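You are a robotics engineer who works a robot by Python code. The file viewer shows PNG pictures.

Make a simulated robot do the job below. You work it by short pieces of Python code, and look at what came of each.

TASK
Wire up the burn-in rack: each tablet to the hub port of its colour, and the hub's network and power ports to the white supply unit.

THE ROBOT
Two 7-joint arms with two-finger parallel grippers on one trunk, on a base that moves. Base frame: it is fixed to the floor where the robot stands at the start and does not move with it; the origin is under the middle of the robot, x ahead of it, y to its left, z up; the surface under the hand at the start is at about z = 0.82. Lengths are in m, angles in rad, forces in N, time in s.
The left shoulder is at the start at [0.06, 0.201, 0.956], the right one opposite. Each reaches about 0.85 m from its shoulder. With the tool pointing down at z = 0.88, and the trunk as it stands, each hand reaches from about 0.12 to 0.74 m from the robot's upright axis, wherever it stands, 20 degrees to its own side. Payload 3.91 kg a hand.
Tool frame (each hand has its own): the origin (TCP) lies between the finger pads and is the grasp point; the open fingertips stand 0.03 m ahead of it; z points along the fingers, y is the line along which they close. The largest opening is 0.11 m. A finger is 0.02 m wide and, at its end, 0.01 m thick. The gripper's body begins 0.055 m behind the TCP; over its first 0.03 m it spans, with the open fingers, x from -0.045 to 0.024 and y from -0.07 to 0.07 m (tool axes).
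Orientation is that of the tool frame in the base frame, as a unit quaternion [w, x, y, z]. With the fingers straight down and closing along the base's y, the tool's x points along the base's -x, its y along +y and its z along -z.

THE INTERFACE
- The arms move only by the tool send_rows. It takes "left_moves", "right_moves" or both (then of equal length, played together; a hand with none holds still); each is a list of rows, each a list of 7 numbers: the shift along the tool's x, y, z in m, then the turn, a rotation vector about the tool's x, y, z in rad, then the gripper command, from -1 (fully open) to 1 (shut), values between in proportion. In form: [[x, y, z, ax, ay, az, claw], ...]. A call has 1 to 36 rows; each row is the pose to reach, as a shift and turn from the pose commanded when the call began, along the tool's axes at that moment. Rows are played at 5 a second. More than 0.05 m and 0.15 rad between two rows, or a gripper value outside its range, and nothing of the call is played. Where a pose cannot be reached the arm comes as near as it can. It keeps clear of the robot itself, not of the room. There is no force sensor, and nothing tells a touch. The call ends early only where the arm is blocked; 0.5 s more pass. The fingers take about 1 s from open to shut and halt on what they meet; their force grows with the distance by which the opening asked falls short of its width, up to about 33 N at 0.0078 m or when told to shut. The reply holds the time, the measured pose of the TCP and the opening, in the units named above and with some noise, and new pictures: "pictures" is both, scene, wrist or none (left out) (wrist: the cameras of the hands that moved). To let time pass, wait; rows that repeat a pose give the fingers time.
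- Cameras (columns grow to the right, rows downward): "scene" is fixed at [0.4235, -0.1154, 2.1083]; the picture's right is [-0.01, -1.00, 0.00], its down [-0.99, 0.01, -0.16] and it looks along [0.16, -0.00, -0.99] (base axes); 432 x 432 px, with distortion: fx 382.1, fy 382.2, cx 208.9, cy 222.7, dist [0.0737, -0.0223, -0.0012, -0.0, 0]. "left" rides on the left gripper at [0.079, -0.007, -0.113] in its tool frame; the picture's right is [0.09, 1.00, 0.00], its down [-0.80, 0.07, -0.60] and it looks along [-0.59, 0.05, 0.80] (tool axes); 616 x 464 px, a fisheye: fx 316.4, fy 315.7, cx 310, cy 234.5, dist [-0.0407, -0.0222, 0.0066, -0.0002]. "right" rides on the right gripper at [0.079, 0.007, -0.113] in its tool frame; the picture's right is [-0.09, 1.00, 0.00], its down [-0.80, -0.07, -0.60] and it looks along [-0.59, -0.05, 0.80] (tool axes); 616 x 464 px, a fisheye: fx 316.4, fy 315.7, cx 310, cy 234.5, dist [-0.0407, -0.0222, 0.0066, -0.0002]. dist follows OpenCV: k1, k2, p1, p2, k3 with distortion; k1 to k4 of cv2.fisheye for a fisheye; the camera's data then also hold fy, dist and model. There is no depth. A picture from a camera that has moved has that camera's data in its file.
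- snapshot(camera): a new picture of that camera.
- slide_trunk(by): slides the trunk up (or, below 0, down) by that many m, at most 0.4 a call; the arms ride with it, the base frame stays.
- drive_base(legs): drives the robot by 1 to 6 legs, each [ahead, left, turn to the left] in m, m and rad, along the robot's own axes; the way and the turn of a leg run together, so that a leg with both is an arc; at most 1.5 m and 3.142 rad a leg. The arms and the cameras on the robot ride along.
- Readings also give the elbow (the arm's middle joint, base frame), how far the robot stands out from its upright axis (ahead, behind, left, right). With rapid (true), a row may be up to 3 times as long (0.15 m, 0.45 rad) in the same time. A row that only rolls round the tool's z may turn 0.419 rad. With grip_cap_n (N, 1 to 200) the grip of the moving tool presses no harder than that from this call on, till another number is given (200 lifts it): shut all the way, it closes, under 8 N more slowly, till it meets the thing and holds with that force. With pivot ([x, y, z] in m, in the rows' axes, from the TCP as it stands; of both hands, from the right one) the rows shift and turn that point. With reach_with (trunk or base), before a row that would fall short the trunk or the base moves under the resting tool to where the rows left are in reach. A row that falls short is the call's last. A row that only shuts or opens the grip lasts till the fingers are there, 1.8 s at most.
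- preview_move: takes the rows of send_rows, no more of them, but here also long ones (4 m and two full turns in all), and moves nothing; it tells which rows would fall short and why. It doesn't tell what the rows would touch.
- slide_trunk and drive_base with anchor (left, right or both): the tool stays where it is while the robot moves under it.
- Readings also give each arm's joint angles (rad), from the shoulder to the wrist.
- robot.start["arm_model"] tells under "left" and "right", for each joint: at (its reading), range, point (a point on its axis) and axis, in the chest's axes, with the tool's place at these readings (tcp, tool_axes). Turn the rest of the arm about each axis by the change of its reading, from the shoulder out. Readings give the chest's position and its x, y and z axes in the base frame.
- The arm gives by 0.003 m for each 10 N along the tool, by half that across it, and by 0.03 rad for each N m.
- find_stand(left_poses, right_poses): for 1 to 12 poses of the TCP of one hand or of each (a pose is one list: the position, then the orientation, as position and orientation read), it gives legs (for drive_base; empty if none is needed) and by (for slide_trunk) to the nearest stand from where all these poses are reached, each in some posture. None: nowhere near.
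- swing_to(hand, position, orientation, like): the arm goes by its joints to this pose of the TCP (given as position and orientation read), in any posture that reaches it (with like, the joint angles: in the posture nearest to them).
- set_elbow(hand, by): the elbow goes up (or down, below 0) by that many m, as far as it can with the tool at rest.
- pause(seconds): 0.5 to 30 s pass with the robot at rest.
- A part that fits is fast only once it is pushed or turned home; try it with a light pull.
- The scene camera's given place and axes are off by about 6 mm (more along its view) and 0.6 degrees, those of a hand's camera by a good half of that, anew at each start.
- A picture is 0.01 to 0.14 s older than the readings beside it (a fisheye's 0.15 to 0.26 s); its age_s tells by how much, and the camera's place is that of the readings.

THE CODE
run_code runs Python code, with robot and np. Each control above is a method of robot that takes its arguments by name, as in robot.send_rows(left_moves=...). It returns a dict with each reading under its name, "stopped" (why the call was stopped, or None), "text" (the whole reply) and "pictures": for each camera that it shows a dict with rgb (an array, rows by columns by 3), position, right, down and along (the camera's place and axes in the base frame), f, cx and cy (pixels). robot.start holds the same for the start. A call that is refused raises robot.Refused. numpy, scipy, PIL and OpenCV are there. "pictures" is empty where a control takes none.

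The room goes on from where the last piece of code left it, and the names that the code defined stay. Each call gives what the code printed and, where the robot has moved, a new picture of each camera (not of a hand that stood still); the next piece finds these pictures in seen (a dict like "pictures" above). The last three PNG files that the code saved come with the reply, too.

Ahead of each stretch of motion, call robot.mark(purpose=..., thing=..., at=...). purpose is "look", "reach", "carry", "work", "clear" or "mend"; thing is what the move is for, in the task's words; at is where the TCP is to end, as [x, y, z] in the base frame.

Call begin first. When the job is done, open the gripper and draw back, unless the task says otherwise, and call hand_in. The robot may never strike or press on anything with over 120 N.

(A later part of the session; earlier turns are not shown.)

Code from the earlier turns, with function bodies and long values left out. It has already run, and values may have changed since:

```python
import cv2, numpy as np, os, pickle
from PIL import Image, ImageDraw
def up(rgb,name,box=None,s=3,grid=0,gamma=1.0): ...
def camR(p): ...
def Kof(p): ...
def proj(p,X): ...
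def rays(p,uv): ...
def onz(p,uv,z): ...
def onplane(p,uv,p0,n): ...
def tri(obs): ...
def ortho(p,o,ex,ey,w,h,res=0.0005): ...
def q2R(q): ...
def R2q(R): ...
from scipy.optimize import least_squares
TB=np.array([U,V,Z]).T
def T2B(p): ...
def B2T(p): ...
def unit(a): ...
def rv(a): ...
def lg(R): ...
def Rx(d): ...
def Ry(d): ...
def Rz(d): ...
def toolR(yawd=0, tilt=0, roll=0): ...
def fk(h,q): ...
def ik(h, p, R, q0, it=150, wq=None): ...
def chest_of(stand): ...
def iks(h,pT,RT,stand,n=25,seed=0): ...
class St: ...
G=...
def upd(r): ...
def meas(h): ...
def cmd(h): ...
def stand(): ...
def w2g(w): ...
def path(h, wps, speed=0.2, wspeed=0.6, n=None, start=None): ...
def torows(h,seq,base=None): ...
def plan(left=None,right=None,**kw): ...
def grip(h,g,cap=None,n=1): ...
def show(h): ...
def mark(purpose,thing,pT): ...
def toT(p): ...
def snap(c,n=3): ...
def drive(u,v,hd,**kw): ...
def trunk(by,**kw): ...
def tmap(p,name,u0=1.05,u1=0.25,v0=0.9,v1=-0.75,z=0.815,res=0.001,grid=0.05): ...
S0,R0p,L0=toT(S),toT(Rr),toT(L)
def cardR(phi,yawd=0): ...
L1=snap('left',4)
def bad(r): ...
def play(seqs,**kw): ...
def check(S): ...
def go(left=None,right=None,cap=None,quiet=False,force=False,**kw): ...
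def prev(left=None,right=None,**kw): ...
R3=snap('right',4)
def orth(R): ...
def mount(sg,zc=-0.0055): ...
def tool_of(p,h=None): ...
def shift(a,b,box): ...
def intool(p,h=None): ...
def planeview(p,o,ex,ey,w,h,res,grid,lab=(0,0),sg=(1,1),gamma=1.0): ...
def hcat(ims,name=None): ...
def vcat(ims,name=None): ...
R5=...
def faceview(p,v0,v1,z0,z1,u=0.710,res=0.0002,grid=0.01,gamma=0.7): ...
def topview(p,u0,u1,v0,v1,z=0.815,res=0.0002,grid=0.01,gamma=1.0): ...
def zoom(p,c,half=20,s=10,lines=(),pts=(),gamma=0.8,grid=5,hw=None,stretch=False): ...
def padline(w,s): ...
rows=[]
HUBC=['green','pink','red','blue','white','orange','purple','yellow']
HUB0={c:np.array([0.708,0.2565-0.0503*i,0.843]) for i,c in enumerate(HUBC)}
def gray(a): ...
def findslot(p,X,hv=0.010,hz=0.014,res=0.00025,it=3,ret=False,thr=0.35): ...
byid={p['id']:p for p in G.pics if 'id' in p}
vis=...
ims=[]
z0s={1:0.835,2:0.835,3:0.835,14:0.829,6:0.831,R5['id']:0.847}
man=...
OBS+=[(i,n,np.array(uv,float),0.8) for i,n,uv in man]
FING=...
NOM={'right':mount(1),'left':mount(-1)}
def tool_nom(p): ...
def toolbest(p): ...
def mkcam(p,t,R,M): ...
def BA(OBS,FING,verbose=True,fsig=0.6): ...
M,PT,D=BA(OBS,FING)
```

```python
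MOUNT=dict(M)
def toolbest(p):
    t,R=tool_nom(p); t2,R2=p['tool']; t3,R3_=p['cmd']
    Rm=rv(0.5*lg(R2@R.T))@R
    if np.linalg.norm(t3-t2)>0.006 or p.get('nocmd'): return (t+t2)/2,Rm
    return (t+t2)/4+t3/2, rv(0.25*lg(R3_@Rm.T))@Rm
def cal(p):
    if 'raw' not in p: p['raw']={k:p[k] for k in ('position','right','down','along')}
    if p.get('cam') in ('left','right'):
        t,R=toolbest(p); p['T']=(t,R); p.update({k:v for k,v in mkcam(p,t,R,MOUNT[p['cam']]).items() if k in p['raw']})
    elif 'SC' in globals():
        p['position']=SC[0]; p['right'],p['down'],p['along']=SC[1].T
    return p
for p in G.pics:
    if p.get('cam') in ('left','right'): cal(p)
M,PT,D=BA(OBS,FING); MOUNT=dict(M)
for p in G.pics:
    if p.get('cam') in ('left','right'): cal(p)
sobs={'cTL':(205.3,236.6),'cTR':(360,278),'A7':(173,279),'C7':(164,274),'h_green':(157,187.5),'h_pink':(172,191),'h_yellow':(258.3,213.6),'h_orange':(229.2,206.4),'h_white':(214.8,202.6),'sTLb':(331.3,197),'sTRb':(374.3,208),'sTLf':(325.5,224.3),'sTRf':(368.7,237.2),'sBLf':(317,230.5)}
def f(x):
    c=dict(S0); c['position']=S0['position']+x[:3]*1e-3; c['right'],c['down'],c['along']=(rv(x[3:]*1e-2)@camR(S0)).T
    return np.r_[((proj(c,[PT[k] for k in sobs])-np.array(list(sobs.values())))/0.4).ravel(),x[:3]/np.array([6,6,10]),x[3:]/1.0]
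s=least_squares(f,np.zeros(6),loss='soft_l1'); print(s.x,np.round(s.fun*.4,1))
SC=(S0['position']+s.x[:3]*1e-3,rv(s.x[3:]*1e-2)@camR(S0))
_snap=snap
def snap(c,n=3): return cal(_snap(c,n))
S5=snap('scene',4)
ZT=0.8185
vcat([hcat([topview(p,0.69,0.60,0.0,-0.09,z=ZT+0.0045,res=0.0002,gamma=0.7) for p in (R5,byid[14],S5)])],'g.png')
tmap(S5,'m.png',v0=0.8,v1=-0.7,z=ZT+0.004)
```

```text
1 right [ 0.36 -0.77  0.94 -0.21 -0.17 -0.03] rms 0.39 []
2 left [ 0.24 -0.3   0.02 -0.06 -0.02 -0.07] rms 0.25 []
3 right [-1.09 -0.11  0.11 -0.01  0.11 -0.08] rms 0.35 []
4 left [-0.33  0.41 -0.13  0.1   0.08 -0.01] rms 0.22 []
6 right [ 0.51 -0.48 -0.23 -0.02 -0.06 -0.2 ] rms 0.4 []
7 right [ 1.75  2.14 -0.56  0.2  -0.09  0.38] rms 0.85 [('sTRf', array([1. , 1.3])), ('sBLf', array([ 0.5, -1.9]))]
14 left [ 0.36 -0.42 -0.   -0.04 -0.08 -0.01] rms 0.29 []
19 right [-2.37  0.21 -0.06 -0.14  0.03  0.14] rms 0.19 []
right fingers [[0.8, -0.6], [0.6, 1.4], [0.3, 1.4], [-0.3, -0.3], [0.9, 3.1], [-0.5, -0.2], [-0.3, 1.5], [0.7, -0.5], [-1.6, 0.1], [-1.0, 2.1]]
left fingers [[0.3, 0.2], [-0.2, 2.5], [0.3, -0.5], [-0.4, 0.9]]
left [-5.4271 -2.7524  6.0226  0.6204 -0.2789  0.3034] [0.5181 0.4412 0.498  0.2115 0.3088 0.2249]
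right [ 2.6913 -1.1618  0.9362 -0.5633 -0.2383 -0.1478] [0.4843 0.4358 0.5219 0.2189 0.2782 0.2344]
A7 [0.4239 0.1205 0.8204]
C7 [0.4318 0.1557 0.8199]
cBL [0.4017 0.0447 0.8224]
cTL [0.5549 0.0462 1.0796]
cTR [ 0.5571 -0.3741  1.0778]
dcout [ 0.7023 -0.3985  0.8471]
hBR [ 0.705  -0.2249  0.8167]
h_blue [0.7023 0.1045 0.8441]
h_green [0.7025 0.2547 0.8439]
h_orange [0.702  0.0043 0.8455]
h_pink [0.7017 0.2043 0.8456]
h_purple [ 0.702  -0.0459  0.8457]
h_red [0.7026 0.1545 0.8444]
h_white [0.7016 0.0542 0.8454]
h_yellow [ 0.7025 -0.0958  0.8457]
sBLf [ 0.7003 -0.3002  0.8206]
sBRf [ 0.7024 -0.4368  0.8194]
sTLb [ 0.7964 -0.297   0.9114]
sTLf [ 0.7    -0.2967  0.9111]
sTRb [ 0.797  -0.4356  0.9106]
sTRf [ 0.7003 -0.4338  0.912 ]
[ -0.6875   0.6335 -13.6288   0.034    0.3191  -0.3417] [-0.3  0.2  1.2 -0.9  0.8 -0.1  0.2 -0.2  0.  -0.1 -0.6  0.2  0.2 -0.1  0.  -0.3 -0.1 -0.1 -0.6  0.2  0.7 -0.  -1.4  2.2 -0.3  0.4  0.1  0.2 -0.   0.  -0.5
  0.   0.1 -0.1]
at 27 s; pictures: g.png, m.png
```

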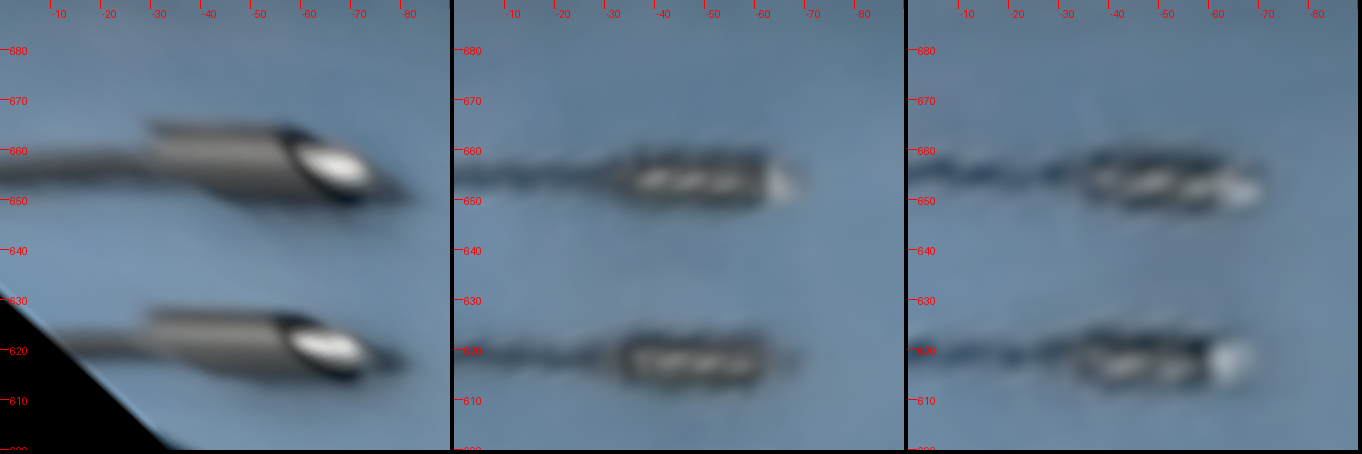

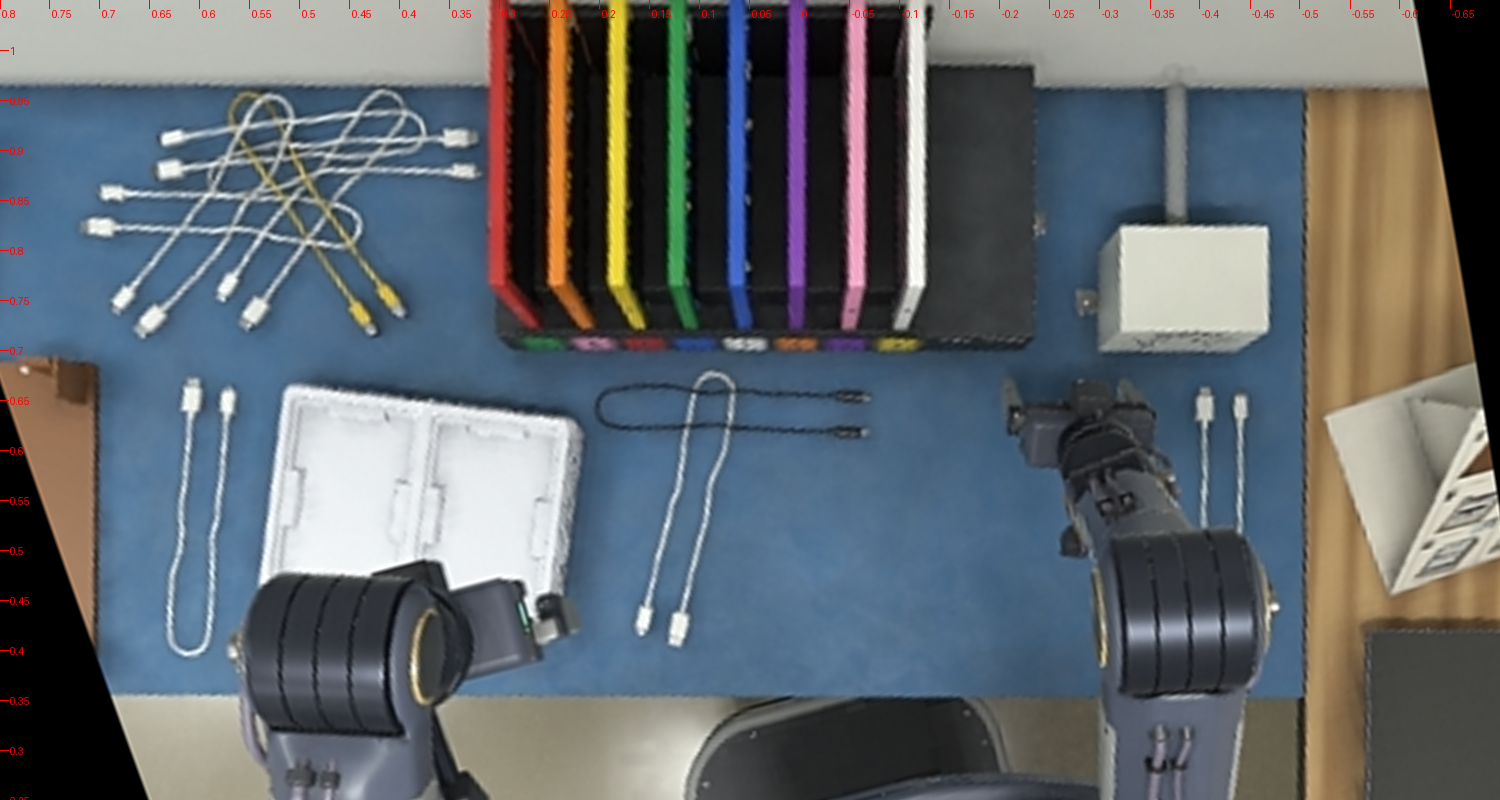

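```python
lib4=r'''
def boxpts(lo,hi,d=0.012):
    g=[np.linspace(a,b,max(2,int(np.ceil((b-a)/d))+1)) for a,b in zip(lo,hi)]
    P=np.array(np.meshgrid(*g)).reshape(3,-1).T
    return P[(np.isclose(P,lo)|np.isclose(P,hi)).any(1)]
_HP={}
def handpts(h,w):
    k=(h,round(w,3))
    if k not in _HP:
        f=[];b=[]
        for s in (-1,1):
            f.append(boxpts([-.01,w/2,.005],[.01,w/2+.01,.03],.006)*[1,s,1]); f.append(boxpts([-.01,w/2,-.055],[.01,w/2+.017,.005],.008)*[1,s,1])
        y=max(.054,w/2+.017)
        b.append(boxpts([-.045,-y,-.085],[.024,y,-.055])); b.append(boxpts([-.045,-.054,-.12],[.036,.054,-.085])); b.append(boxpts([-.042,-.042,-.25],[.042,.042,-.12],.02))
        sy=.007 if h=='right' else -.007
        b.append(boxpts([.066,sy-.016,-.146],[.108,sy+.016,-.103]))
        _HP[k]=(np.vstack(f),np.vstack(b))
    return _HP[k]
BOX={'table':([.355,-1.2,.7],[1.,1.5,.8185],0),'wall':([.963,-1.2,.7],[1.2,1.5,2],0),'hub':([.702,-.226,.8],[.96,.285,.879],0),'tablets':([.700,-.104,.87],[.96,.262,1.05],0),
 'supply':([.701,-.438,.8],[.8,-.297,.912],0),'tray':([.42,.235,.8],[.64,.525,.862],-8),'pallet':([.36,.70,.8],[.69,1.0,.90],0),'card':([.47,-.95,.8],[.70,-.53,1.08],20)}
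def sdist(P,box):
    lo,hi,a=box; lo=np.array(lo); hi=np.array(hi); c=(lo+hi)/2
    d=np.abs((P-c)@Rz(a))-(hi-lo)/2
    return np.linalg.norm(np.maximum(d,0),axis=1)+np.minimum(d.max(1),0)
def clear(h,seq,lim=0.02):
    out={}
    for i,(p,R,g) in enumerate(seq):
        for nm,Q in zip(('finger','body'),handpts(h,(1-g)*0.055)):
            P=Q@R.T+p
            for b,box in BOX.items():
                d=sdist(P,box).min()
                if d<lim and d<out.get((nm,b),(9,))[0]: out[(nm,b)]=(d,i)
    return {'%s-%s'%k:(round(v[0]*1e3,1),v[1]) for k,v in out.items()}
from scipy.spatial import cKDTree
def handgap(a,b):
    A=np.vstack(handpts('left',(1-a[2])*.055))@a[1].T+a[0]; B=np.vstack(handpts('right',(1-b[2])*.055))@b[1].T+b[0]
    return cKDTree(A).query(B)[0].min()
def gaps(S):
    N=max(len(s) for s in S.values())
    F={h:[S[h][min(i,len(S[h])-1)] if h in S else (*cmd(h),G.grip[h]) for i in range(N)] for h in ('left','right')}
    d=[handgap(a,b) if np.linalg.norm(a[0]-b[0])<.55 else 9 for a,b in zip(F['left'],F['right'])]
    return min(d),int(np.argmin(d))
def audit(S,tol=0.004):
    ok=True; txt=''
    for h,s in S.items():
        c=clear(h,s)
        if c: txt+=' %s %s'%(h,c)
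        for k,v in c.items():
            if k.startswith('body') and v[0]<tol*1e3: ok=False
            if k.startswith('finger') and v[0]<-2.5: ok=False
    d,i=gaps(S)
    if d<0.05: txt+=' hands %.1f mm at %d'%(d*1e3,i)
    if d<0.002: ok=False
    return ok,txt
def go(left=None,right=None,cap=None,quiet=False,force=False,**kw):
    S=plan(left,right,**kw)
    ok,t=check(S); ok2,t2=audit(S)
    if t2 and not quiet: print('clear:',t2)
    if not (ok and ok2):
        print(t,t2)
        if not force: raise RuntimeError('preview failed')
    r=play(S,**({'grip_cap_n':cap} if cap else {}))
    if not quiet:
        for h in S: show(h)
    return r
def prev(left=None,right=None,**kw):
    S=plan(left,right,**kw); ok,t=check(S); ok2,t2=audit(S); print(t,t2); return ok and ok2
def pickpose(c,ang,tilt,zt,roll=0):
    # fingertip centre over c (u,v), lowest pad corner at height zt
    R=toolR(ang,tilt,roll); tip=np.array([c[0],c[1],zt+0.01*abs(np.sin(np.radians(tilt)))])
    return tip-0.03*R[:,2],R
def dirv(a): return np.array([np.cos(np.radians(a)),np.sin(np.radians(a)),0])
'''
open('lib4.py','w').write(lib4); exec(lib4)
pg,Rg=pickpose((0.618,-0.0466),-91,20,ZT)
pre=pg-0.03*Rg[:,2]
mark('reach','black power cable plug',pg)
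go(right=[((0.605,-0.15,0.90),toolR(-45,26),w2g(0.05)),(pre,Rg,w2g(0.03))])
R6=snap('right',5)
up(R6['rgb'],'r.png',(130,40,616,300),3,grid=20,gamma=0.8)
topview(R6,0.68,0.59,0.0,-0.09,z=ZT+0.005,res=0.00012,gamma=0.7).save('g.png')
```

```text
right t=30.8 p [ 0.6199 -0.0253  0.877 ] err mm [ 1.6  0.8 -1.3] deg [ 0.12 -0.23  0.22] w 0.0304 elb [0.34 0.01 1.22] q [-0.87  1.51 -1.11  1.25  0.6   1.14  1.88]
at 31 s; pictures: scene, right, r.png, g.png
```

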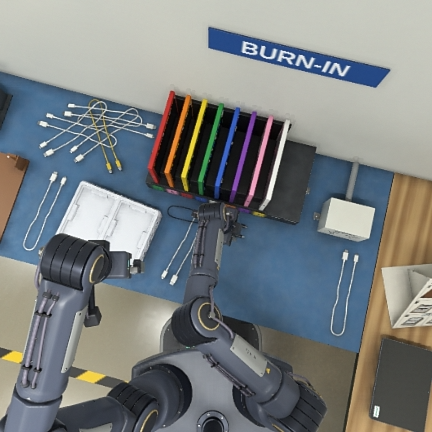

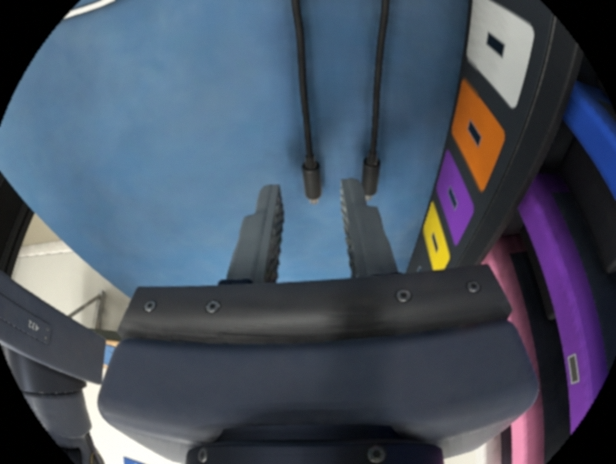

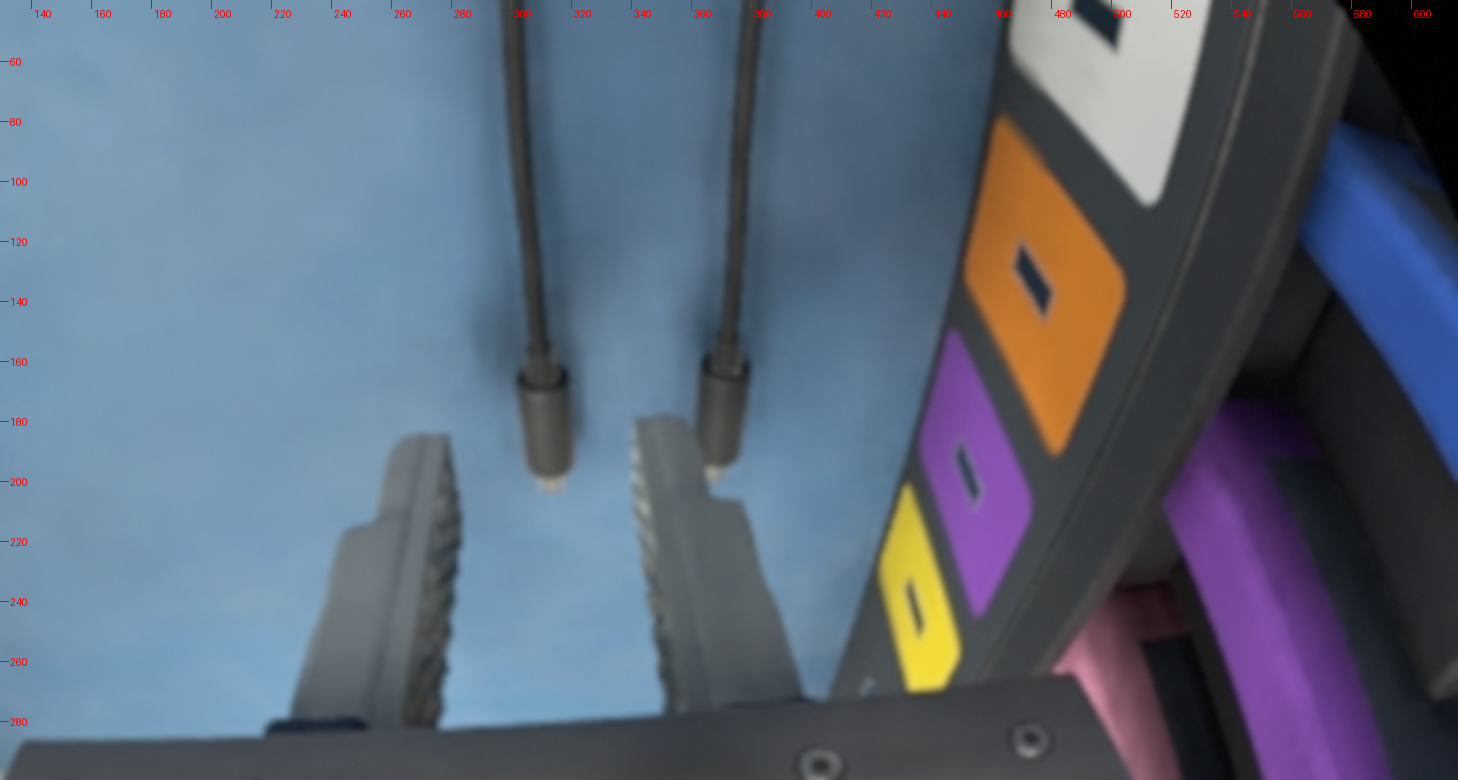

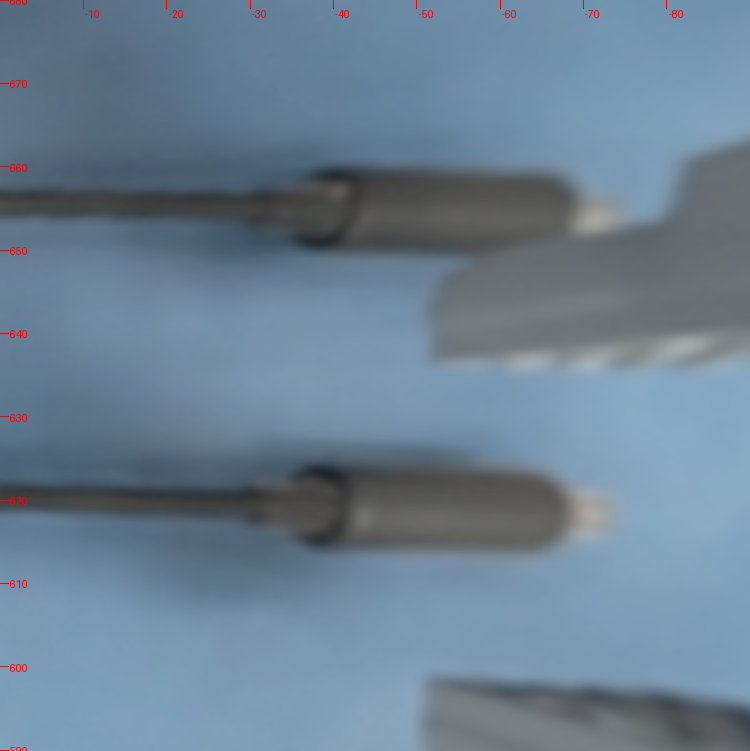

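```python
def addhub(p,cs,sig=0.25):
    row=[]
    for c in cs:
        uv,X,a=findslot(p,PT['h_'+c],0.007,0.012,ret=True,it=3); OBS.append((p['id'],'h_'+c,uv,sig)); print(c,X); row.append(zoom(p,uv,16,6,pts=[X],grid=0))
    return hcat(row)
addhub(R6,['white','orange','purple','yellow']).save('f.png')
M,PT,D=BA(OBS,FING); MOUNT=dict(M)
def adj(p):
    cal(p); t,R=p['T']; d=D[p['id']]; t=t+d[:3]*1e-3; R=rv(d[3:]*1e-2)@R
    q=mkcam(p,t,R,MOUNT[p['cam']]); q['T']=(t,R); return q
a5,a6=adj(R5),adj(R6)
print(a6['T'][0]-R6['cmd'][0], a5['T'][0]-R5['cmd'][0])
hcat([topview(p,0.67,0.60,-0.02,-0.09,z=ZT+0.005,res=0.00012,gamma=0.7) for p in (a5,a6)],'g.png')
```

```text
white [0.7016 0.0496 0.8449]
orange [ 0.702  -0.0006  0.8448]
purple [ 0.702  -0.0505  0.8448]
yellow [ 0.7025 -0.1011  0.8447]
1 right [ 0.32 -0.99  0.83 -0.23 -0.15 -0.03] rms 0.37 []
2 left [ 0.28 -0.44  0.03 -0.08 -0.04 -0.1 ] rms 0.28 []
3 right [-1.19 -0.23 -0.06 -0.05  0.15 -0.09] rms 0.34 []
4 left [-0.34  0.36 -0.12  0.09  0.08 -0.02] rms 0.22 []
6 right [ 0.42 -0.64 -0.39 -0.06 -0.02 -0.2 ] rms 0.41 [('sBRf', array([1.2, 0.4]))]
7 right [ 1.5   1.73 -0.45  0.17 -0.09  0.34] rms 0.85 [('sTRf', array([1. , 1.3])), ('sBLf', array([ 0.5, -1.9]))]
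14 left [ 0.4  -0.53 -0.11 -0.03 -0.07 -0.01] rms 0.32 []
19 right [-2.63 -0.27  0.24 -0.06  0.02  0.07] rms 0.24 []
21 right [ 0.28  1.86  0.1  -0.07 -0.01  0.1 ] rms 0.04 []
right fingers [[1.1, -0.5], [0.9, 1.3], [0.1, 1.4], [-0.2, -0.2], [1.1, 3.1], [-0.6, -0.2], [-0.4, 1.5], [0.8, -0.4], [-1.7, 0.1], [-1.1, 2.0]]
left fingers [[0.3, 0.3], [-0.1, 2.6], [0.3, -0.6], [-0.3, 0.9]]
left [-5.4412 -2.4378  5.9973  0.7581 -0.2592  0.4438] [0.464  0.4211 0.4795 0.2016 0.2505 0.2215]
right [ 2.8738 -0.916   0.6214 -0.4623 -0.2409 -0.0204] [0.4287 0.4216 0.5007 0.2093 0.2064 0.2269]
A7 [0.4238 0.1197 0.8206]
C7 [0.4318 0.1549 0.8201]
cBL [0.4016 0.044  0.8227]
cTL [0.5546 0.0456 1.0799]
cTR [ 0.5563 -0.3746  1.0784]
dcout [ 0.7018 -0.3995  0.8473]
hBR [ 0.7042 -0.2256  0.8174]
h_blue [0.7022 0.1034 0.844 ]
h_green [0.7025 0.2535 0.8441]
h_orange [0.7013 0.0027 0.8466]
h_pink [0.7014 0.2032 0.8461]
h_purple [ 0.7014 -0.0469  0.8464]
h_red [0.7024 0.1535 0.8447]
h_white [0.701  0.0522 0.8466]
h_yellow [ 0.7019 -0.0967  0.8464]
sBLf [ 0.6998 -0.3009  0.821 ]
sBRf [ 0.702  -0.438   0.8194]
sTLb [ 0.7963 -0.2982  0.9113]
sTLf [ 0.6998 -0.2979  0.9108]
sTRb [ 0.7965 -0.4369  0.9108]
sTRf [ 0.6997 -0.4351  0.9122]
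[0.0006 0.0017 0.    ] [-0.0014  0.0004 -0.0001]
at 31 s; pictures: f.png, g.png
```

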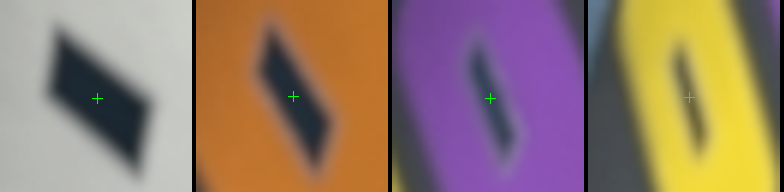

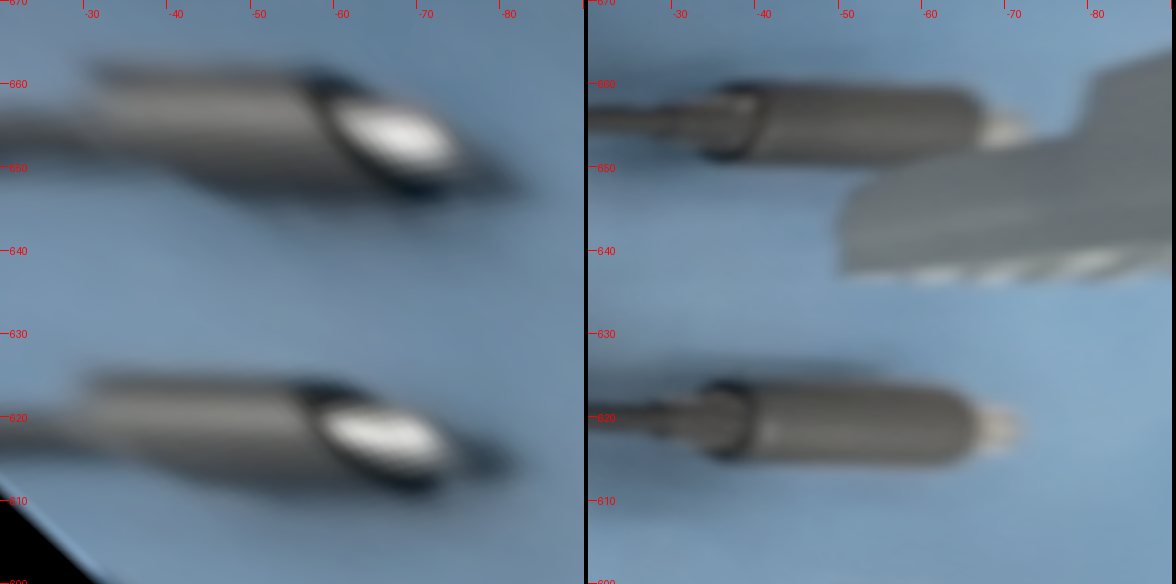

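```python
pg,Rg=pickpose((0.6188,-0.0495),-91,20,0.8185)
go(right=[(pg,Rg,w2g(0.02))],speed=0.06)
R7=snap('right',4)
grip('right',1.0)
R8=snap('right',5)
hcat([zoom(p,(312,200),55,7,hw=55,grid=10,gamma=0.7) for p in (R7,R8)],'g.png')
for p in (R7,R8): print((tool_nom(p)[0]-p['cmd'][0])*1e3)
```

```text
clear:  right {'finger-table': (np.float64(0.0), 4)}
right t=32.2 p [ 0.6204 -0.0394  0.8505] err mm [ 1.4 -0.2  0.4] deg [-0.12 -0.18  0.21] w 0.0204 elb [0.35 0.01 1.21] q [-0.84  1.55 -1.08  1.27  0.61  1.08  1.87]
right t=33.2 p [ 0.6203 -0.0395  0.8505] err mm [ 1.3 -0.2  0.4] deg [-0.23 -0.13  0.11] w 0.0097 elb [0.35 0.01 1.21] q [-0.84  1.55 -1.08  1.27  0.61  1.08  1.87]
[-1.0899 -1.0814  1.8514]
[-1.2441 -1.0339  1.8701]
at 33 s; pictures: scene, right, g.png
```

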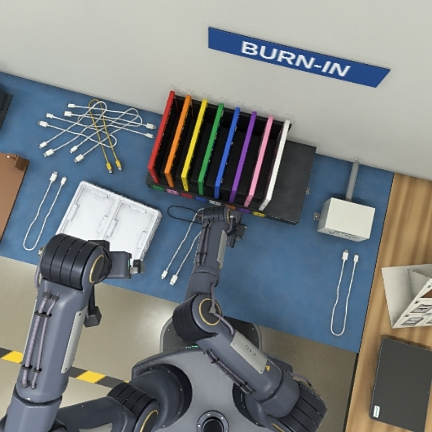

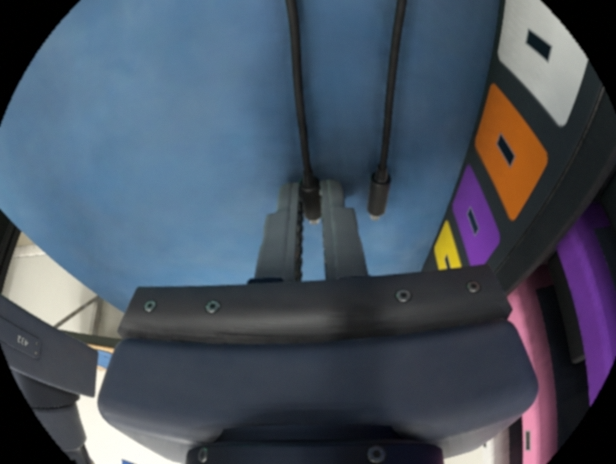

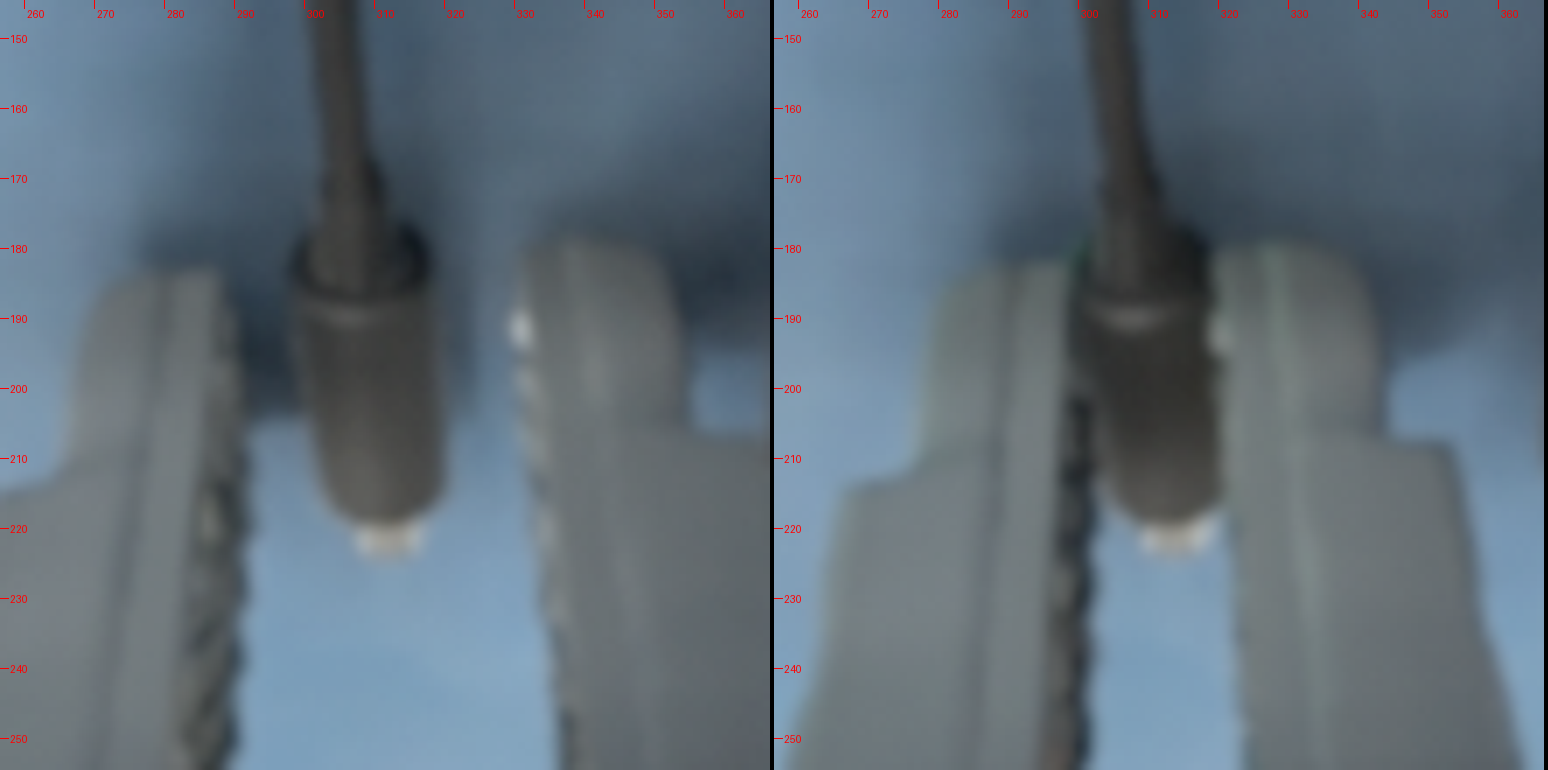

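```python
UF=0.7017; ZP=0.8463
PORT={'h_'+c:np.array([UF,0.2531-0.05*i,ZP]) for i,c in enumerate(HUBC)}
def pnp(p,obs,sig=0.25,sp=1.2,verbose=True):
    cal(p); t,R=p['T']; X=np.array([o[0] for o in obs]); uv=np.array([o[1] for o in obs])
    def cam(d): 
        tt=t+d[:3]*1e-3; RR=rv(d[3:]*1e-2)@R; q=mkcam(p,tt,RR,MOUNT[p['cam']]); q['T']=(tt,RR); return q
    s=least_squares(lambda d:np.r_[((proj(cam(d),X)-uv)/sig).ravel(),d[:3]/sp,d[3:]/0.25],np.zeros(6),loss='soft_l1',f_scale=2)
    q=cam(s.x)
    if verbose: print('pnp',p['id'],'tool-cmd mm',np.round((q['T'][0]-p['cmd'][0])*1e3,2),'deg',np.round(np.degrees(lg(q['T'][1]@p['cmd'][1].T)),2),'res',np.round(proj(q,X)-uv,1).tolist())
    return q
def lochub(p,cs,extra=()):
    return pnp(p,[(PORT['h_'+c],findslot(p,PORT['h_'+c],0.008,0.012)) for c in cs]+list(extra))
q5=lochub(R5,['white','orange','purple','yellow']); q6=lochub(R6,['white','orange','purple','yellow']); q7=lochub(R7,['white','orange','purple']); q8=lochub(R8,['white','orange','purple'])
def circ(x,r): a=np.linspace(0,2*np.pi,25); return np.c_[np.full(25,x),r*np.cos(a),r*np.sin(a)]
def boxl(x0,x1,wy,wz):
    r=lambda x:np.array([[x,-wy/2,-wz/2],[x,wy/2,-wz/2],[x,wy/2,wz/2],[x,-wy/2,wz/2],[x,-wy/2,-wz/2]])
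    return [r(x0),r(x1)]+[np.array([r(x0)[i],r(x1)[i]]) for i in range(4)]
# plug frames: origin at the middle of the tip, x along the plug, z up when plugged in
MODEL={'dc':[circ(0,.00275),circ(-.0095,.005),circ(-.0345,.005)]}
def wire(kind,P,R): return [L@R.T+P for L in MODEL[kind]]
Pp=np.array([0.6188,-0.0712,0.8245]); Rp=Rz(-91)
hcat([zoom(q,proj(q,Pp-0.018*Rp[:,0])[0],30,7,hw=25,lines=wire('dc',Pp,Rp),grid=10,gamma=0.7) for q in (q5,q6,q7,q8)],'g.png')
```

```text
pnp 19 tool-cmd mm [-0.51  1.08 -1.09] deg [ 0.27 -0.01  0.24] res [[0.0, 0.1], [0.1, 0.1], [0.0, -0.0], [-0.1, -0.1]]
pnp 21 tool-cmd mm [0.2  3.26 0.93] deg [ 0.11 -0.21  0.05] res [[0.1, -0.0], [-0.1, -0.2], [0.1, 0.2], [-0.2, -0.0]]
pnp 22 tool-cmd mm [0.49 2.44 1.97] deg [-0.06 -0.17  0.06] res [[0.1, 0.0], [-0.0, -0.1], [-0.0, 0.1]]
pnp 23 tool-cmd mm [0.28 2.45 1.87] deg [-0.15 -0.12  0.04] res [[0.1, -0.0], [-0.1, -0.1], [-0.0, 0.1]]
at 33 s; pictures: g.png
```

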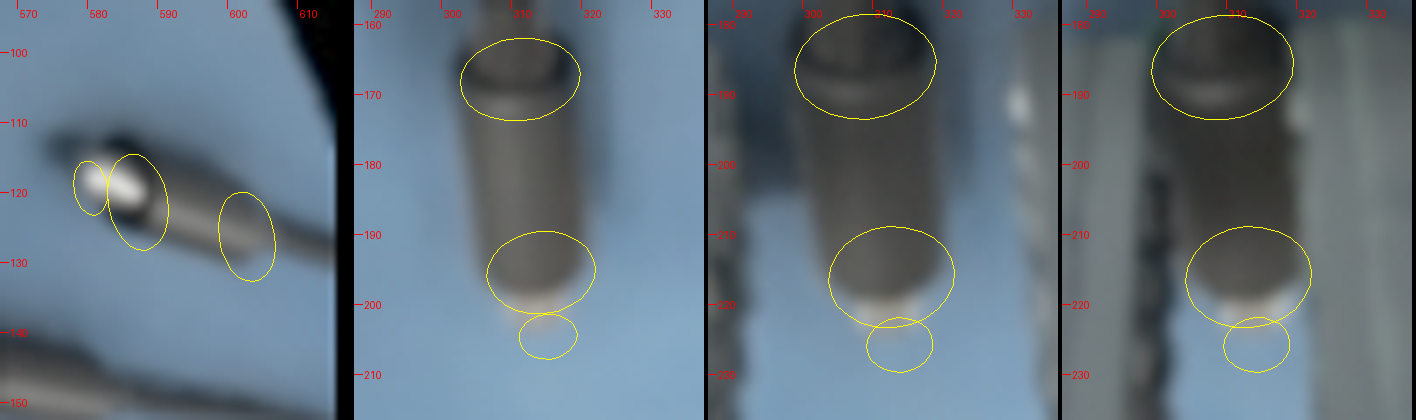

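```python
def f(x):
    P=x[:3]; R=Rz(x[3])@Ry(x[4]); Lt,Lb=x[5:7]; W=lambda a:P+R@np.array(a)
    r=[proj(q5,W([0,0,0]))[0]-(577.5,114.5),proj(q5,W([-Lt,0,0]))[0]-(584.5,119),(proj(q5,W([-Lt-Lb,0,0]))[0]-(601,124.5))/2]
    r=[a/1.0 for a in r]
    for q,(a,b,c) in ((q6,((310.5,164.5),(312.8,198.7),(313.3,203.3))),(q7,((308.3,182.5),(311.7,219.5),(312.3,224.5)))):
        r+=[(proj(q,W([-Lt-Lb,0,0]))[0]-a)/.5,(proj(q,W([-Lt,0,.005]))[0]-b)/.4,(proj(q,W([0,0,.00275]))[0]-c)/.5]
    return np.r_[np.concatenate(r),x[4]/1.0]
s=least_squares(f,[0.6188,-0.0712,0.8235,-91,0,0.0095,0.025],x_scale=[1e-3]*3+[1,1,1e-3,1e-3]); print(s.x,np.round(s.fun,1))
Pp=s.x[:3]; Rp=Rz(s.x[3])@Ry(s.x[4]); Lt,Lb=s.x[5:]
MODEL['dc']=[circ(0,.00275),circ(-Lt,.005),circ(-Lt-Lb,.005)]
hcat([zoom(q,proj(q,Pp-0.018*Rp[:,0])[0],30,7,hw=25,lines=wire('dc',Pp,Rp),grid=10,gamma=0.7) for q in (q5,q6,q7,q8)],'g.png')
t,R=q8['T']; print('tip in tool',(Pp-t)@R,R.T@Rp)
```

```text
[  0.6178  -0.0708   0.8211 -92.1748   0.7302   0.0081   0.0255] [ 1.7  0.3  0.4 -2.2 -0.  -0.8  0.2  0.7  1.  -0.5  0.8  0.5 -0.1 -0.7 -0.5  0.4 -0.4  0.1  0.7]
tip in tool [-0.0213 -0.0009  0.0407] [[-0.9341 -0.0191 -0.3564]
 [-0.0212  0.9998  0.0019]
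 [ 0.3563  0.0093 -0.9343]]
at 33 s; pictures: g.png
```

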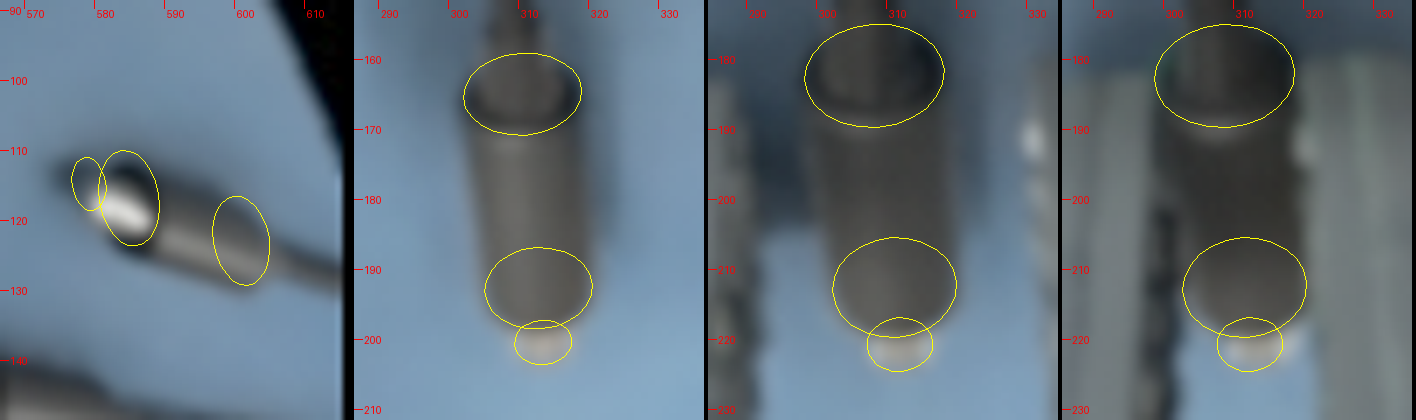

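```python
addhub(R7,['white','orange','purple'])
def BA(OBS,FING,verbose=True,fsig=0.6):
    byid={p['id']:p for p in G.pics if 'id' in p}
    ids=sorted({o[0] for o in OBS}); names=sorted({o[1] for o in OBS})
    names=[n for n in names if sum(o[1]==n for o in OBS)>=2]; OB=[o for o in OBS if o[1] in names]
    X0=np.array([tri([(byid[o[0]],o[2]) for o in OB if o[1]==n])[0] for n in names])
    tb={i:toolbest(byid[i]) for i in ids}; hi=[names.index('h_'+c) for c in HUBC]
    grp={i:([names.index(o[1]) for o in OB if o[0]==i],np.array([o[2] for o in OB if o[0]==i]),np.array([o[3] for o in OB if o[0]==i])) for i in ids}
    def unpack(x):
        M={h:(NOM[h][0]+x[6*k:6*k+3]*1e-3,rv(x[6*k+3:6*k+6]*1e-2)@NOM[h][1]) for k,h in enumerate(('left','right'))}
        return M,x[12:15]*1e-3,x[15:15+6*len(ids)].reshape(-1,6),X0+x[15+6*len(ids):].reshape(-1,3)*1e-3
    def res(x,det=False):
        M,F,D,X=unpack(x); r=[x[:12]/np.array([3.5]*3+[0.6]*3+[3.5]*3+[0.6]*3),F/np.array([.5e-3,.7e-3,.6e-3]),(D/np.array([0.8]*3+[0.17]*3)).ravel()]
        H=X[hi]; r+=[np.diff(H,2,axis=0).ravel()/5e-5,[(H[0,2]-H[7,2])/3e-4,(np.linalg.norm(H[0]-H[7])-0.35)/2e-4]]
        for k,i in enumerate(ids):
            if len(grp[i][0])==0: continue
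            t,R=tb[i]; c=mkcam(byid[i],t+D[k,:3]*1e-3,rv(D[k,3:]*1e-2)@R,M[byid[i]['cam']])
            e=proj(c,X[grp[i][0]])-grp[i][1]; r.append((e/grp[i][2][:,None]).ravel())
            if det: print(i,byid[i]['cam'],np.round(D[k],2),'vs cmd',np.round((t-byid[i]['cmd'][0])*1e3+D[k,:3],1),'rms',np.round(np.sqrt((e**2).mean()),2))
        for h in FING:
            c=mkcam(R5,np.zeros(3),np.eye(3),M[h]); e=proj(c,[[fx*(0.01+F[0]),s*(w/2+F[1]),0.03+F[2]] for w,s,fx,uv in FING[h]])-np.array([f[3] for f in FING[h]])
            r.append((e/np.array([[fsig,fsig*(1 if f[2]>0 else 3)] for f in FING[h]])).ravel())
        return np.concatenate(r)
    s=least_squares(res,np.zeros(15+6*len(ids)+3*len(names)),loss='soft_l1',f_scale=2)
    M,F,D,X=unpack(s.x)
    if verbose:
        res(s.x,True); sd=np.sqrt(np.diag(np.linalg.inv(s.jac.T@s.jac)))
        print('left',s.x[:6],sd[:6]); print('right',s.x[6:12],sd[6:12]); print('finger',F)
    return M,dict(zip(names,X)),dict(zip(ids,D))
M,PT,D=BA(OBS,FING); MOUNT=dict(M)
for k in ('h_green','h_yellow','dcout','hBR','sBLf','sBRf','A7','cBL'): print(k,PT[k])
for c in HUBC: PORT['h_'+c]=PT['h_'+c]
q5=lochub(R5,['white','orange','purple','yellow']); q6=lochub(R6,['white','orange','purple','yellow']); q7=lochub(R7,['white','orange','purple']); q8=lochub(R8,['white','orange','purple'])
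print(onplane(q5,[(402.3,203.9),(462,200.5),(359,173.7),(450,170),(135.3,229.7)],[0,0,PORT['h_yellow'][2]],[0,0,1]))
for u in (0.701,0.702,0.703,0.704): print(u,onplane(q5,[(402.3,203.9),(462,200.5),(450,170),(135.3,229.7)],[u,0,0],[1,0,0])[:,1:].ravel())
vcat([faceview(q6,0.09,-0.12,0.89,0.81,u=PORT['h_orange'][0],res=0.00018),faceview(q5,0.03,-0.235,0.89,0.81,u=PORT['h_orange'][0],res=0.00018)],'f.png')
```

```text
white [0.701  0.0505 0.845 ]
orange [0.7013 0.0003 0.8448]
purple [ 0.7014 -0.0497  0.8447]
1 right [ 0.41 -0.46  0.34 -0.13 -0.08  0.02] vs cmd [-0.1 -0.8  0.3] rms 0.3
2 left [ 0.26 -0.32  0.02 -0.06 -0.02 -0.05] vs cmd [ 0.3 -0.9 -0.3] rms 0.23
3 right [-1.16  0.14  0.1   0.03  0.13 -0.  ] vs cmd [-1.4 -0.1 -0.1] rms 0.35
4 left [-0.37  0.47 -0.15  0.1   0.09 -0.01] vs cmd [-0.2  0.3 -0.2] rms 0.27
6 right [ 0.45 -0.41 -0.19 -0.01 -0.05 -0.11] vs cmd [-41.9  67.8 237.7] rms 0.37
7 right [ 0.59  0.71 -0.23  0.07 -0.03  0.15] vs cmd [ 0.3  0.2 -0.6] rms 0.69
14 left [ 0.49 -0.52 -0.13 -0.04 -0.09 -0.02] vs cmd [ 2.1 -1.9 -0.4] rms 0.31
19 right [-0.16 -0.46  0.1  -0.04 -0.   -0.02] vs cmd [ 1.1  0.2 -0.3] rms 0.16
21 right [-0.59  0.76 -0.16  0.    0.01  0.  ] vs cmd [-0.2  0.6 -0.3] rms 0.11
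22 right [-0.08  0.17  0.32 -0.02 -0.01  0.02] vs cmd [-0.  -0.2  0.9] rms 0.05
left [-4.2133 -2.9907  2.4268  0.5921 -0.2931  0.2949] [0.5215 0.3992 0.8177 0.1721 0.2096 0.1949]
right [ 4.7927 -0.7019 -3.9212 -0.4266 -0.3418  0.0559] [0.4856 0.3366 0.7627 0.1503 0.1539 0.19  ]
finger [-0.0003  0.0012 -0.0006]
h_green [0.7007 0.2539 0.849 ]
h_yellow [ 0.7015 -0.0961  0.8489]
dcout [ 0.7018 -0.4009  0.8493]
hBR [ 0.7043 -0.2256  0.8194]
sBLf [ 0.7006 -0.3016  0.8223]
sBRf [ 0.702  -0.4396  0.8211]
A7 [0.4226 0.1204 0.8246]
cBL [0.4004 0.0446 0.8265]
Traceback (most recent call last):
  File "code33", line 34, in <module>
    q5=lochub(R5,['white','orange','purple','yellow']); q6=lochub(R6,['white','orange','purple','yellow']); q7=lochub(R7,['white','orange','purple']); q8=lochub(R8,['white','orange','purple'])
  File "code31", line 13, in lochub
    return pnp(p,[(PORT['h_'+c],findslot(p,PORT['h_'+c],0.008,0.012)) for c in cs]+list(extra))
                                ~~~~~~~~^^^^^^^^^^^^^^^^^^^^^^^^^^^^
  File "code25", line 14, in findslot
    best=max(range(1,n),key=lambda l:(w*(lab==l)).sum()*np.exp(-(((xx[lab==l].mean()*res-hv)/hv)**2+((yy[lab==l].mean()*res-hz)/hz)**2)*1.5))
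ValueError: max() iterable argument is empty
at 33 s; pictures: none, as the robot has not moved
```

```python
for p in G.pics:
    if p.get('cam') in ('left','right'): cal(p)
def lochub(p,cs,extra=()):
    cal(p); return pnp(p,[(PORT['h_'+c],findslot(p,PORT['h_'+c],0.008,0.012)) for c in cs]+list(extra))
q5=lochub(R5,['white','orange','purple','yellow']); q6=lochub(R6,['white','orange','purple','yellow']); q7=lochub(R7,['white','orange','purple']); q8=lochub(R8,['white','orange','purple'])
for u in (0.701,0.702,0.703,0.704): print(u,onplane(q5,[(402.3,203.9),(462,200.5),(450,170),(135.3,229.7)],[u,0,0],[1,0,0])[:,1:].ravel())
s=least_squares(f,[0.6188,-0.0712,0.8235,-91,0,0.0095,0.025],x_scale=[1e-3]*3+[1,1,1e-3,1e-3]); print(s.x,np.round(s.fun,1))
vcat([faceview(q6,0.09,-0.12,0.89,0.81,u=PORT['h_orange'][0],res=0.00025),faceview(q5,0.03,-0.235,0.89,0.81,u=PORT['h_orange'][0],res=0.00025)],'f.png')
```

```text
pnp 19 tool-cmd mm [ 1.3   0.58 -0.6 ] deg [ 0.2  -0.04  0.16] res [[-0.0, 0.0], [0.0, 0.0], [-0.0, -0.0], [0.0, -0.0]]
pnp 21 tool-cmd mm [-0.24  0.64 -0.22] deg [ 0.08 -0.19  0.15] res [[0.1, -0.0], [-0.1, -0.1], [0.1, 0.2], [-0.1, -0.1]]
pnp 22 tool-cmd mm [-0.01 -0.15  0.89] deg [-0.1  -0.15  0.11] res [[0.0, 0.0], [-0.1, -0.0], [0.0, 0.1]]
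pnp 23 tool-cmd mm [-0.23 -0.15  0.79] deg [-0.19 -0.1   0.1 ] res [[0.0, -0.0], [-0.1, -0.0], [0.1, 0.1]]
0.701 [-0.1983  0.8472 -0.1514  0.8471 -0.1544  0.821  -0.3999  0.8492]
0.702 [-0.198   0.8467 -0.1508  0.8467 -0.1538  0.8204 -0.4007  0.8488]
0.703 [-0.1977  0.8462 -0.1503  0.8462 -0.1533  0.8198 -0.4014  0.8483]
0.704 [-0.1975  0.8458 -0.1498  0.8457 -0.1528  0.8192 -0.4022  0.8479]
[  0.6175  -0.0703   0.8236 -92.1914   0.748    0.0081   0.0256] [ 1.2  0.8 -0.1 -1.7 -0.3 -0.6  0.1  0.7  0.8 -0.5  0.5  0.5 -0.  -0.7 -0.5  0.3 -0.4  0.   0.7]
at 33 s; pictures: f.png
```

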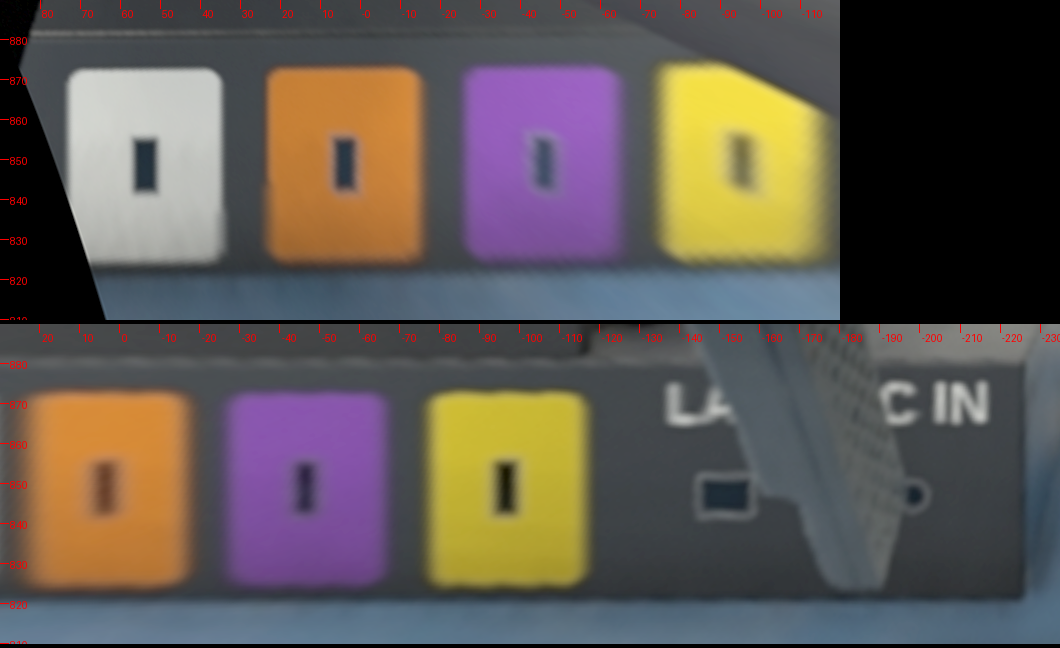

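```python
ZT=0.8205; BOX['table'][1][2]=ZT
tip=onz(q8,(313.0,224.5),0.8252+.00275)[0]-[0,0,.00275]; fr=onz(q8,(312.5,219.6),0.8252+.005)[0]; re=onz(q8,(309,182.7),0.8252)[0]
print(tip,fr,re)
t,R=q8['T']; tt=(tip-t)@R; print(tt); tt[1]=0
Rplug=R.T@Rz(-91); a=Rplug[:,0].copy(); a[1]=0; a=unit(a); Rplug=np.array([a,[0,1,0],np.cross(a,[0,1,0])]).T
HELD={'right':('dc',tt,Rplug)}
def toolfor(h,P,Rp):
    k,tt,Rt=HELD[h]; R=Rp@Rt.T; return np.array(P)-R@tt,R
PORT['dcin']=np.array([0.7018,-0.1981,0.8468]); PORT['lanh']=np.array([0.7018,-0.1509,0.8468]); PORT['dcout']=np.array([0.7018,-0.4005,0.8488])
MODEL['dc']=[circ(0,.00275),circ(-.0085,.005),circ(-.034,.005)]
p1,R1_=toolfor('right',PORT['dcin']-[0.008,0,0],np.eye(3))
p0,R0_=cmd('right')
mark('carry','black power cable plug to the hub DC IN port',toolfor('right',PORT['dcin']+[0.009,0,0],np.eye(3))[0])
go(right=[(p0+[0,-0.015,0.028],Rz(8)@R0_),(p1+[-0.035,0.02,0.006],Rz(-18)@R1_),(p1,R1_)],speed=0.12)
R9=snap('right',5)
def held(p,h=None):
    k,tt,Rt=HELD[h or p['cam']]; t,R=p['T']; return wire(k,t+R@tt,R@Rt)
up(R9['rgb'],'r.png',(130,100,616,300),2.5,grid=20,gamma=0.7)
zoom(R9,(312,208),38,9,hw=40,lines=held(R9)+[circ(0,.003)+PORT['dcin']],grid=10,gamma=0.6).save('g.png')
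```

```text
[ 0.6179 -0.0681  0.8252] [ 0.6182 -0.0602  0.8302] [ 0.6189 -0.0358  0.8252]
[-0.0181 -0.0005  0.034 ]
clear:  right {'finger-table': (np.float64(6.1), 0), 'finger-hub': (np.float64(17.2), 14)}
right t=37.4 p [ 0.6653 -0.1977  0.8721] err mm [ 0.2  0.4 -0.4] deg [ 0.17 -0.25 -0.25] w 0.0097 elb [ 0.44 -0.21  1.34] q [-0.3   0.9  -0.56  1.81  0.01  0.14  0.21]
at 38 s; pictures: scene, right, r.png, g.png
```

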